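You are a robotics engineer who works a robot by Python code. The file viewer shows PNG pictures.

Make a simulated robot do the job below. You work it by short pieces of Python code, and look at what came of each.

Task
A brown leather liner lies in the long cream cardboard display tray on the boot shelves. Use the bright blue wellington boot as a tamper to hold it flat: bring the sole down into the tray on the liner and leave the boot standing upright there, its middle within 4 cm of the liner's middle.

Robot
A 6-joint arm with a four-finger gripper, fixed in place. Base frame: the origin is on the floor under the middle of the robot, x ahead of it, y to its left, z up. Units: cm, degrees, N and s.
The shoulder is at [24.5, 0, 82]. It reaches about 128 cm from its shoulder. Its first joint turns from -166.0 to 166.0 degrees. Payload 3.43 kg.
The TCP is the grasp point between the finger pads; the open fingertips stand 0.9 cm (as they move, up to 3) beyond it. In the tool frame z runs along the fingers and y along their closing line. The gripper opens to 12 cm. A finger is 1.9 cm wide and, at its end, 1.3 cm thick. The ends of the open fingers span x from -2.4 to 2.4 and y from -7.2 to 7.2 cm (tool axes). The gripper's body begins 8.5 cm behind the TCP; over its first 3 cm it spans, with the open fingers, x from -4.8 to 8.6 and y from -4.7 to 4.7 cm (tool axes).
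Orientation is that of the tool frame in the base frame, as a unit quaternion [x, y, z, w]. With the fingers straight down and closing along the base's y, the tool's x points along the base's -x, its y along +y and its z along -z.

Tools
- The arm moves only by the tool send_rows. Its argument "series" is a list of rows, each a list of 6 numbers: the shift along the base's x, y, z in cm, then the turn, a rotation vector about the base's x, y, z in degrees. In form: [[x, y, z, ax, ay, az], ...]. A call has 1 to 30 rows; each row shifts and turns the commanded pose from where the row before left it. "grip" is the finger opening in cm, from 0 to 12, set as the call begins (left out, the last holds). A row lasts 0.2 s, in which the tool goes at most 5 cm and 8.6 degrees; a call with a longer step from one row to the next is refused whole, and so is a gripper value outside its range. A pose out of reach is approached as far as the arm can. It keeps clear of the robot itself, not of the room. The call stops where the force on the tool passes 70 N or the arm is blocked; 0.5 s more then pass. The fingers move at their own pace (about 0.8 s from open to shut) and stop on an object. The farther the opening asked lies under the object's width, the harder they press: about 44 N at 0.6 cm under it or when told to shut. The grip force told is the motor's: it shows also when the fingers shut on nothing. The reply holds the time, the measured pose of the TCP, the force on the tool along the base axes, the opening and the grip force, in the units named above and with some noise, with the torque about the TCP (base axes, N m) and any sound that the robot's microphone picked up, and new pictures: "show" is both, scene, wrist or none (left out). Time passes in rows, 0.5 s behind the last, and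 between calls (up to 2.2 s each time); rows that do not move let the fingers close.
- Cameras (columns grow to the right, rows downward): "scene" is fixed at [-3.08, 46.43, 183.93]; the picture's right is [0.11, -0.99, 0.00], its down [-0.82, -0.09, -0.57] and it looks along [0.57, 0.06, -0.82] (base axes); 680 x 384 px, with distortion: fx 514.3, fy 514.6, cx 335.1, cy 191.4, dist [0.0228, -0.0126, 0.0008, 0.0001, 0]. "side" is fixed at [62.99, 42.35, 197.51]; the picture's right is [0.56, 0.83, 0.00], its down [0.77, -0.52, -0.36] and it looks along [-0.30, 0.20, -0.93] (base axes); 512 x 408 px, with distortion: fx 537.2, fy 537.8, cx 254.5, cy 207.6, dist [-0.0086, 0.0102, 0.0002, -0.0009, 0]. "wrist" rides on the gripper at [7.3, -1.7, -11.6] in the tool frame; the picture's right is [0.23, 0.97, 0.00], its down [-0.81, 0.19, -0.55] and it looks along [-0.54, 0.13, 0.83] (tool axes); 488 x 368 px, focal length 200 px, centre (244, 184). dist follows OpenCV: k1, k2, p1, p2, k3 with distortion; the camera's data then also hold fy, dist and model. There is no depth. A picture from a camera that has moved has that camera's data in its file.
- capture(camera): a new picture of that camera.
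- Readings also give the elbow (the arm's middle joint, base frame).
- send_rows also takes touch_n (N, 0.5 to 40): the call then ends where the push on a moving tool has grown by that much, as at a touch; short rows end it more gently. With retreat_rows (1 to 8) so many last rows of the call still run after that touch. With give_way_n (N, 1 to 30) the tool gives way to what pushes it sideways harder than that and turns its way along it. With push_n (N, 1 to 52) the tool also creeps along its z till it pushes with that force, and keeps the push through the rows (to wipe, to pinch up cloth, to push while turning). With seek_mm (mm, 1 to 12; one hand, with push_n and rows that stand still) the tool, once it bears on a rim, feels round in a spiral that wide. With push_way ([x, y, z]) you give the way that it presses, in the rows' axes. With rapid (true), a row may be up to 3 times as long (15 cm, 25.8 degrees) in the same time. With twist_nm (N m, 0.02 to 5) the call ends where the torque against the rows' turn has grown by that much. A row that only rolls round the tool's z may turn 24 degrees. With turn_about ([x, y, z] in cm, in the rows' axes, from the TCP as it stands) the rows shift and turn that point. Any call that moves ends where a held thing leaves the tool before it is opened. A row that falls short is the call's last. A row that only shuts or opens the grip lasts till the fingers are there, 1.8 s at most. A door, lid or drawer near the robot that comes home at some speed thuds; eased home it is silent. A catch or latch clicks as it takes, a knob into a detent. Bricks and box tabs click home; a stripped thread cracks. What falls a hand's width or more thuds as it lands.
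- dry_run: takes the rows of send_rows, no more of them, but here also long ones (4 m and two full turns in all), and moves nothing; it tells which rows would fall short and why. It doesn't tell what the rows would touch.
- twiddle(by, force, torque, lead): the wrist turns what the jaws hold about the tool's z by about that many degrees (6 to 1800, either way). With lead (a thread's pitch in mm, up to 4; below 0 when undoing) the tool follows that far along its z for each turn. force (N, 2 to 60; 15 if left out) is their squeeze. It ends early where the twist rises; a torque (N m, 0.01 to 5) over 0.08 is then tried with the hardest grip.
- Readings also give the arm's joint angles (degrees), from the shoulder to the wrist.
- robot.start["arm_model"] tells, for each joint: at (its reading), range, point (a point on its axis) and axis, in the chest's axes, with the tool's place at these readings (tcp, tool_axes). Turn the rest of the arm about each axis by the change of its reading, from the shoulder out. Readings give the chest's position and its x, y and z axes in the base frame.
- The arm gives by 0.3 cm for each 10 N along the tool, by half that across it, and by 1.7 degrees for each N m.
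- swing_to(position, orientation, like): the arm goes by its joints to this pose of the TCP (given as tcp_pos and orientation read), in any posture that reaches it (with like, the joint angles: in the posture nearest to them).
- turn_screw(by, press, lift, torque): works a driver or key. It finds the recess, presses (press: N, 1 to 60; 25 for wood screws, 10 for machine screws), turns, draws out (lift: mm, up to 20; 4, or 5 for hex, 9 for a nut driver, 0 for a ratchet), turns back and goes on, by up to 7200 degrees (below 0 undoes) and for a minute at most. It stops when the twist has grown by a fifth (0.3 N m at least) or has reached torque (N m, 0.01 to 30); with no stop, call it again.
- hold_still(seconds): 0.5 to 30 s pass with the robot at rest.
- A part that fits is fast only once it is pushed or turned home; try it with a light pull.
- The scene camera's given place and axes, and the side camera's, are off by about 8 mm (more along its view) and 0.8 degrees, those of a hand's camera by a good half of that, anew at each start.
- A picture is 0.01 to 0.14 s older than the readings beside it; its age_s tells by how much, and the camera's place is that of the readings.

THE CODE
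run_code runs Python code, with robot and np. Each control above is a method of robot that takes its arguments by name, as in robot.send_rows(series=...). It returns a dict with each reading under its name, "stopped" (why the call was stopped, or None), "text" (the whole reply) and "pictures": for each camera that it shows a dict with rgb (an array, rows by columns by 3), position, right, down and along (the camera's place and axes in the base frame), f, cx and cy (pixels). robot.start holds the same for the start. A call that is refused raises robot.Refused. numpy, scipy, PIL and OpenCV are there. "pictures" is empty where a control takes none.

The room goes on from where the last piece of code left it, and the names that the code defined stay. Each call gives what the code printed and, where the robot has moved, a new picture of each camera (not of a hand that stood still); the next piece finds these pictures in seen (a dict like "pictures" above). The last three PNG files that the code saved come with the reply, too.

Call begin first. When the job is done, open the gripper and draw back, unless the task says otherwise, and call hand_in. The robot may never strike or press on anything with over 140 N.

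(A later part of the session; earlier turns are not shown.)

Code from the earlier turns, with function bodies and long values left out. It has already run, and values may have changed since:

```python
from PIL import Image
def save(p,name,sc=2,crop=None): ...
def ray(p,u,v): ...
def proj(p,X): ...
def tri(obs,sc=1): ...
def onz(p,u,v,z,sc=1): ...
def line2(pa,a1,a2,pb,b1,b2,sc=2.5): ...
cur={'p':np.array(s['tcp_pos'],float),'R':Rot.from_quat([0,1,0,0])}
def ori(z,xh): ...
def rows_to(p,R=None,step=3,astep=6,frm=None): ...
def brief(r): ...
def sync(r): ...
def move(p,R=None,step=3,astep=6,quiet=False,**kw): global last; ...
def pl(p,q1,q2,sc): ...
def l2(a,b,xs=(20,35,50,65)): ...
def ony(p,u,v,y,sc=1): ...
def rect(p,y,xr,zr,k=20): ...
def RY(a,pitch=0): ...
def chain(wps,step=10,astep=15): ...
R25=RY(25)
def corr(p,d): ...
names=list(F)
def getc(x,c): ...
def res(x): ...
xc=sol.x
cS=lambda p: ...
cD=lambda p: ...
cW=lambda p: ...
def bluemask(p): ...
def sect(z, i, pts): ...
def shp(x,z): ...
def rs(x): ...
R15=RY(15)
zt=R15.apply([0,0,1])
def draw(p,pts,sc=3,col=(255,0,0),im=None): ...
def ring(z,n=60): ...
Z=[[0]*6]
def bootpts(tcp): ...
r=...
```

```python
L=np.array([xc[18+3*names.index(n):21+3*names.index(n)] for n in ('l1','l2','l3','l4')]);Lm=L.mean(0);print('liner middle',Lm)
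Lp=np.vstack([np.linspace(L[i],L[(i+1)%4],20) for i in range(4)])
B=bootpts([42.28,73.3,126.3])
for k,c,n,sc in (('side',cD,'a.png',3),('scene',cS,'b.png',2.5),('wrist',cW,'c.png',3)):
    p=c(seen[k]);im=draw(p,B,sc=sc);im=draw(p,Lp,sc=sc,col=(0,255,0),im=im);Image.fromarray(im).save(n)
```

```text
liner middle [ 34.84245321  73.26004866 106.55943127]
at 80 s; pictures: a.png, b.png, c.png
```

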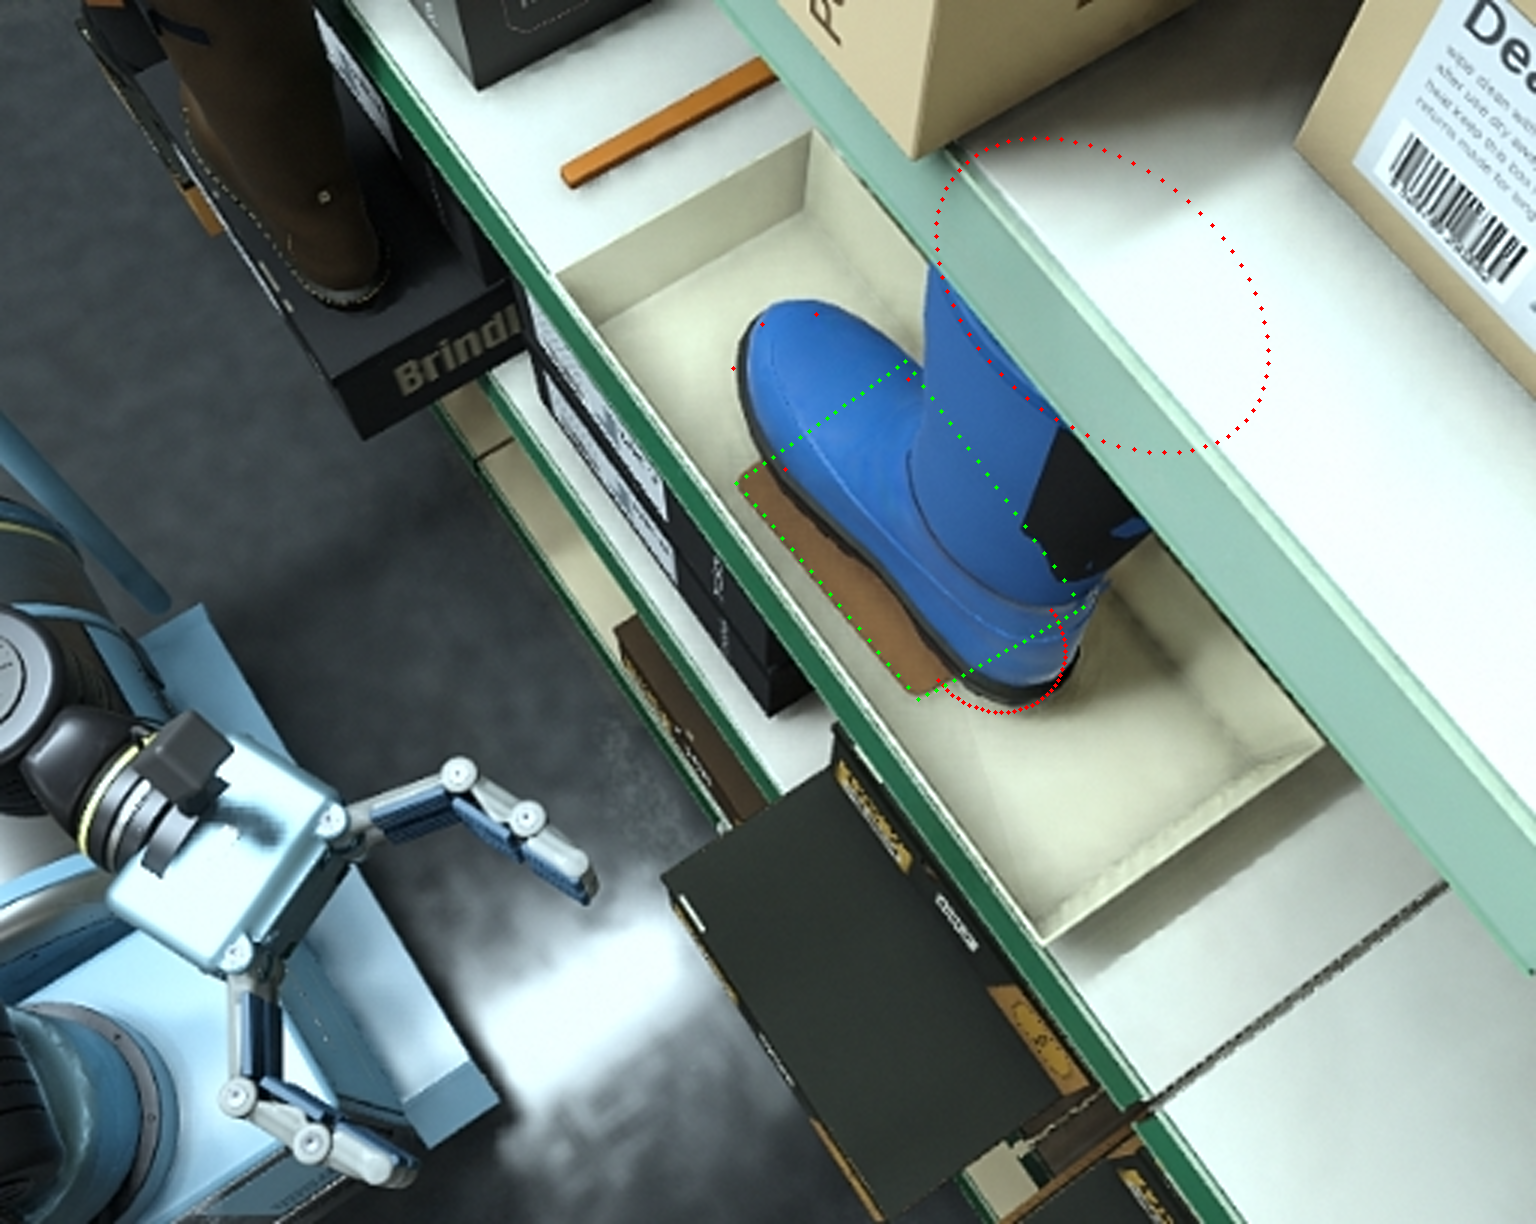

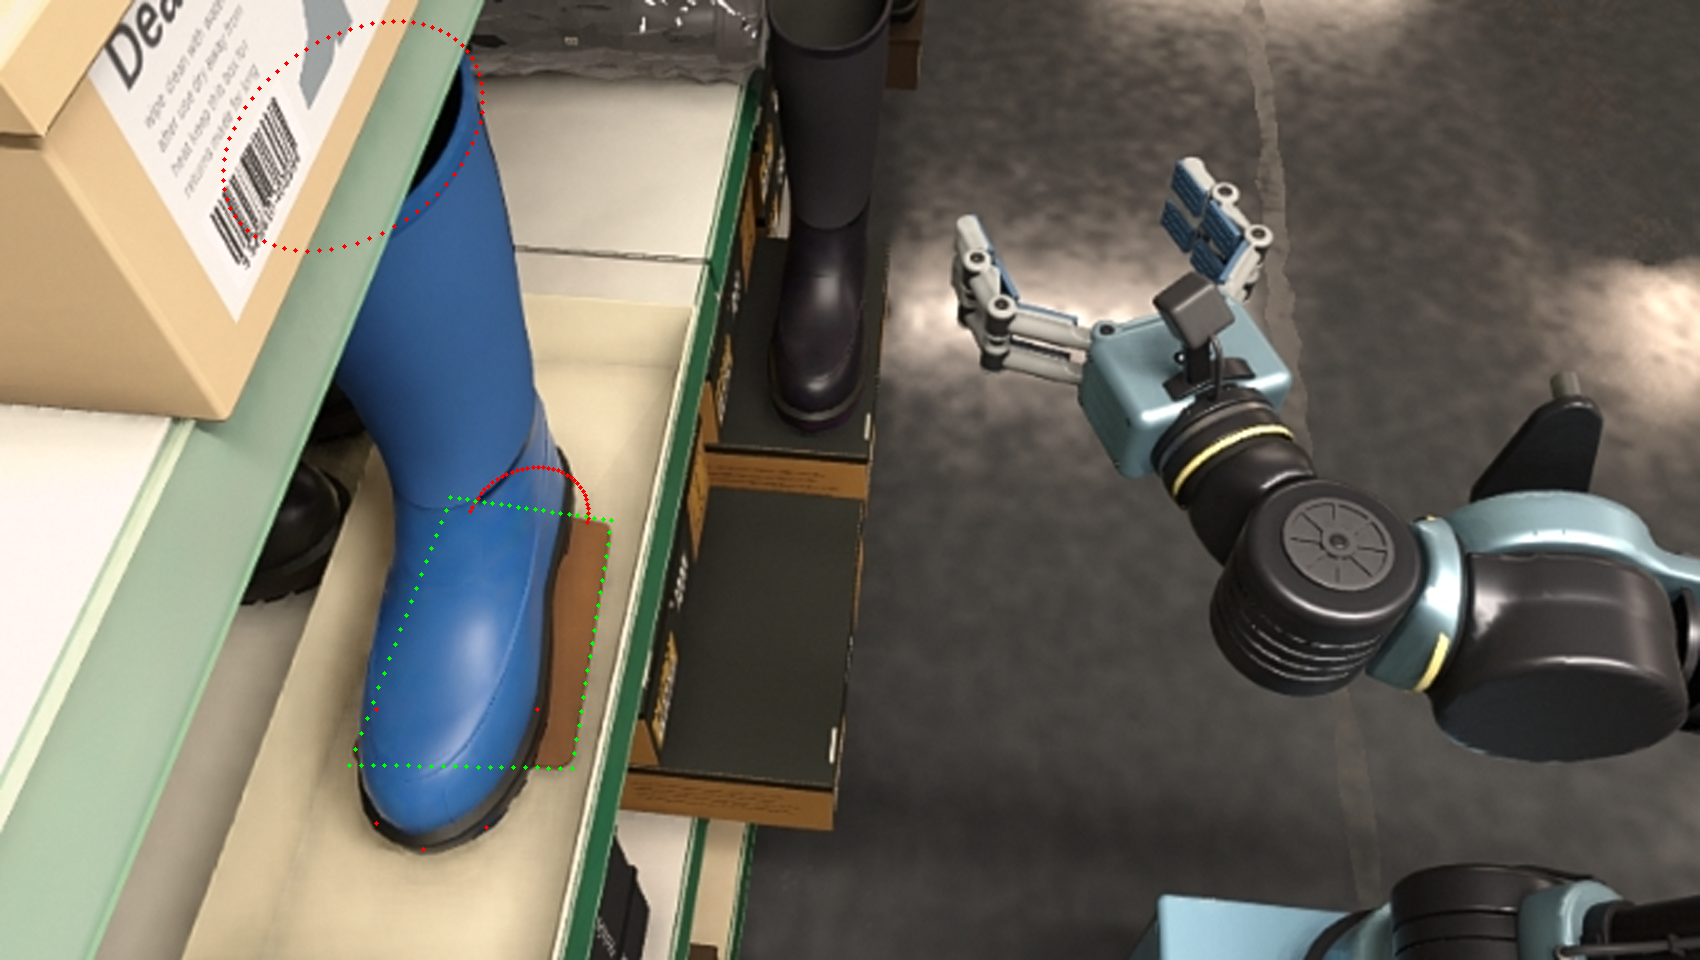

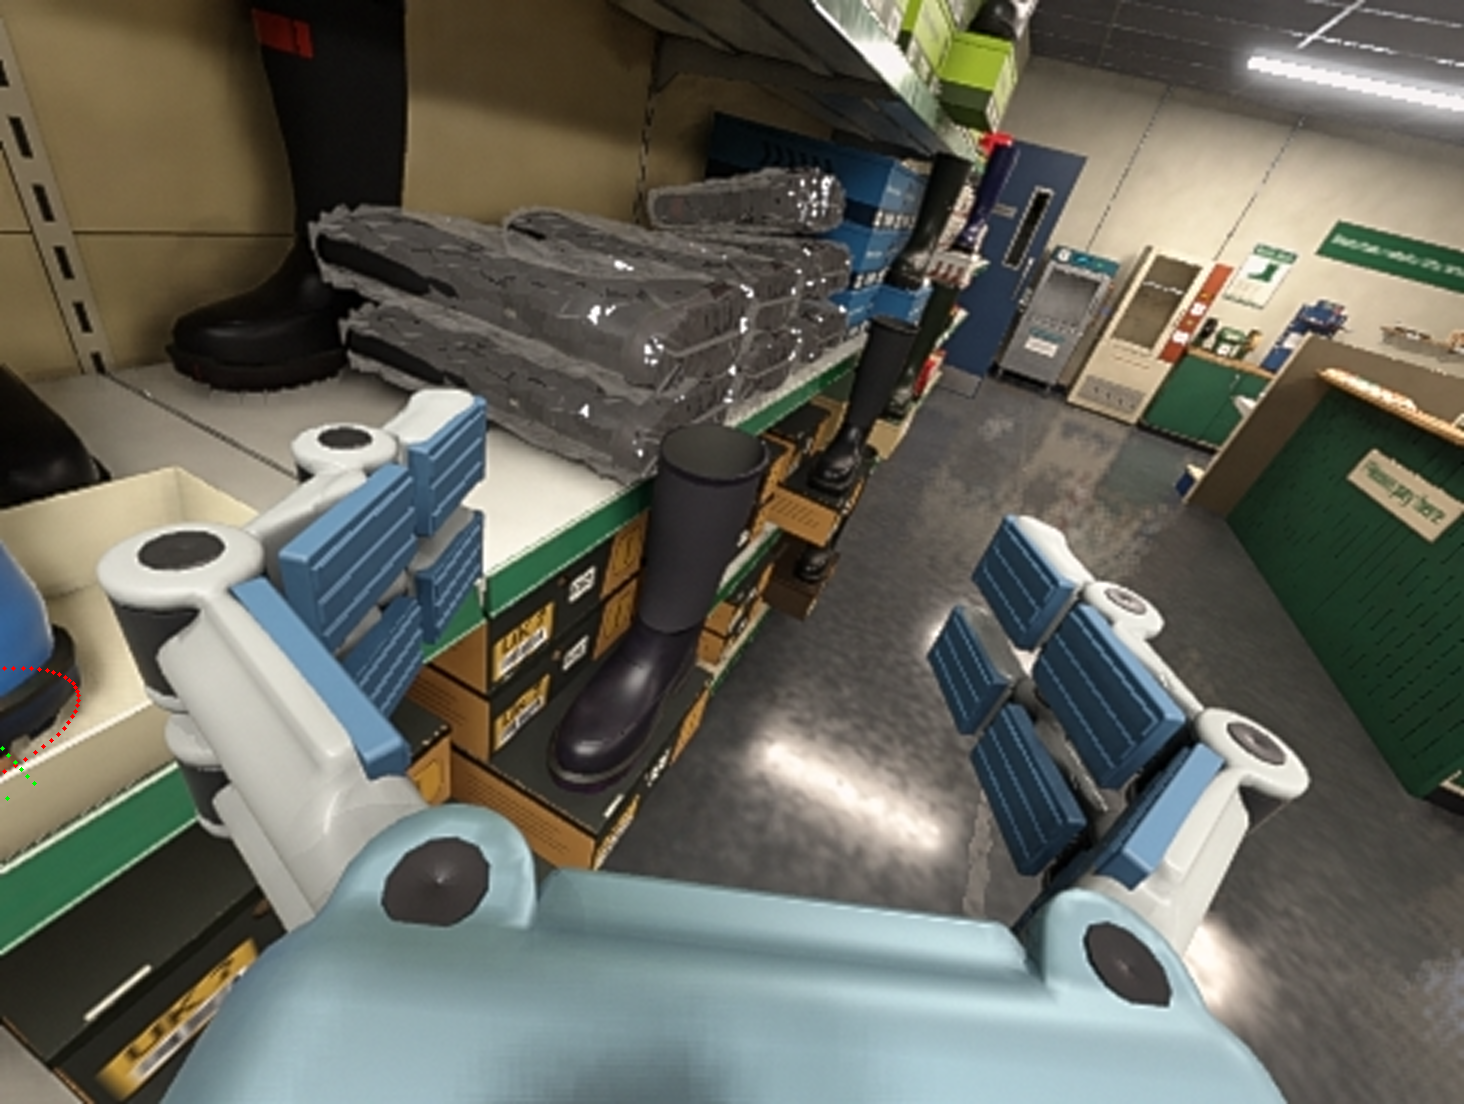

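Request:
hand_in()

```text
Handed in.
```

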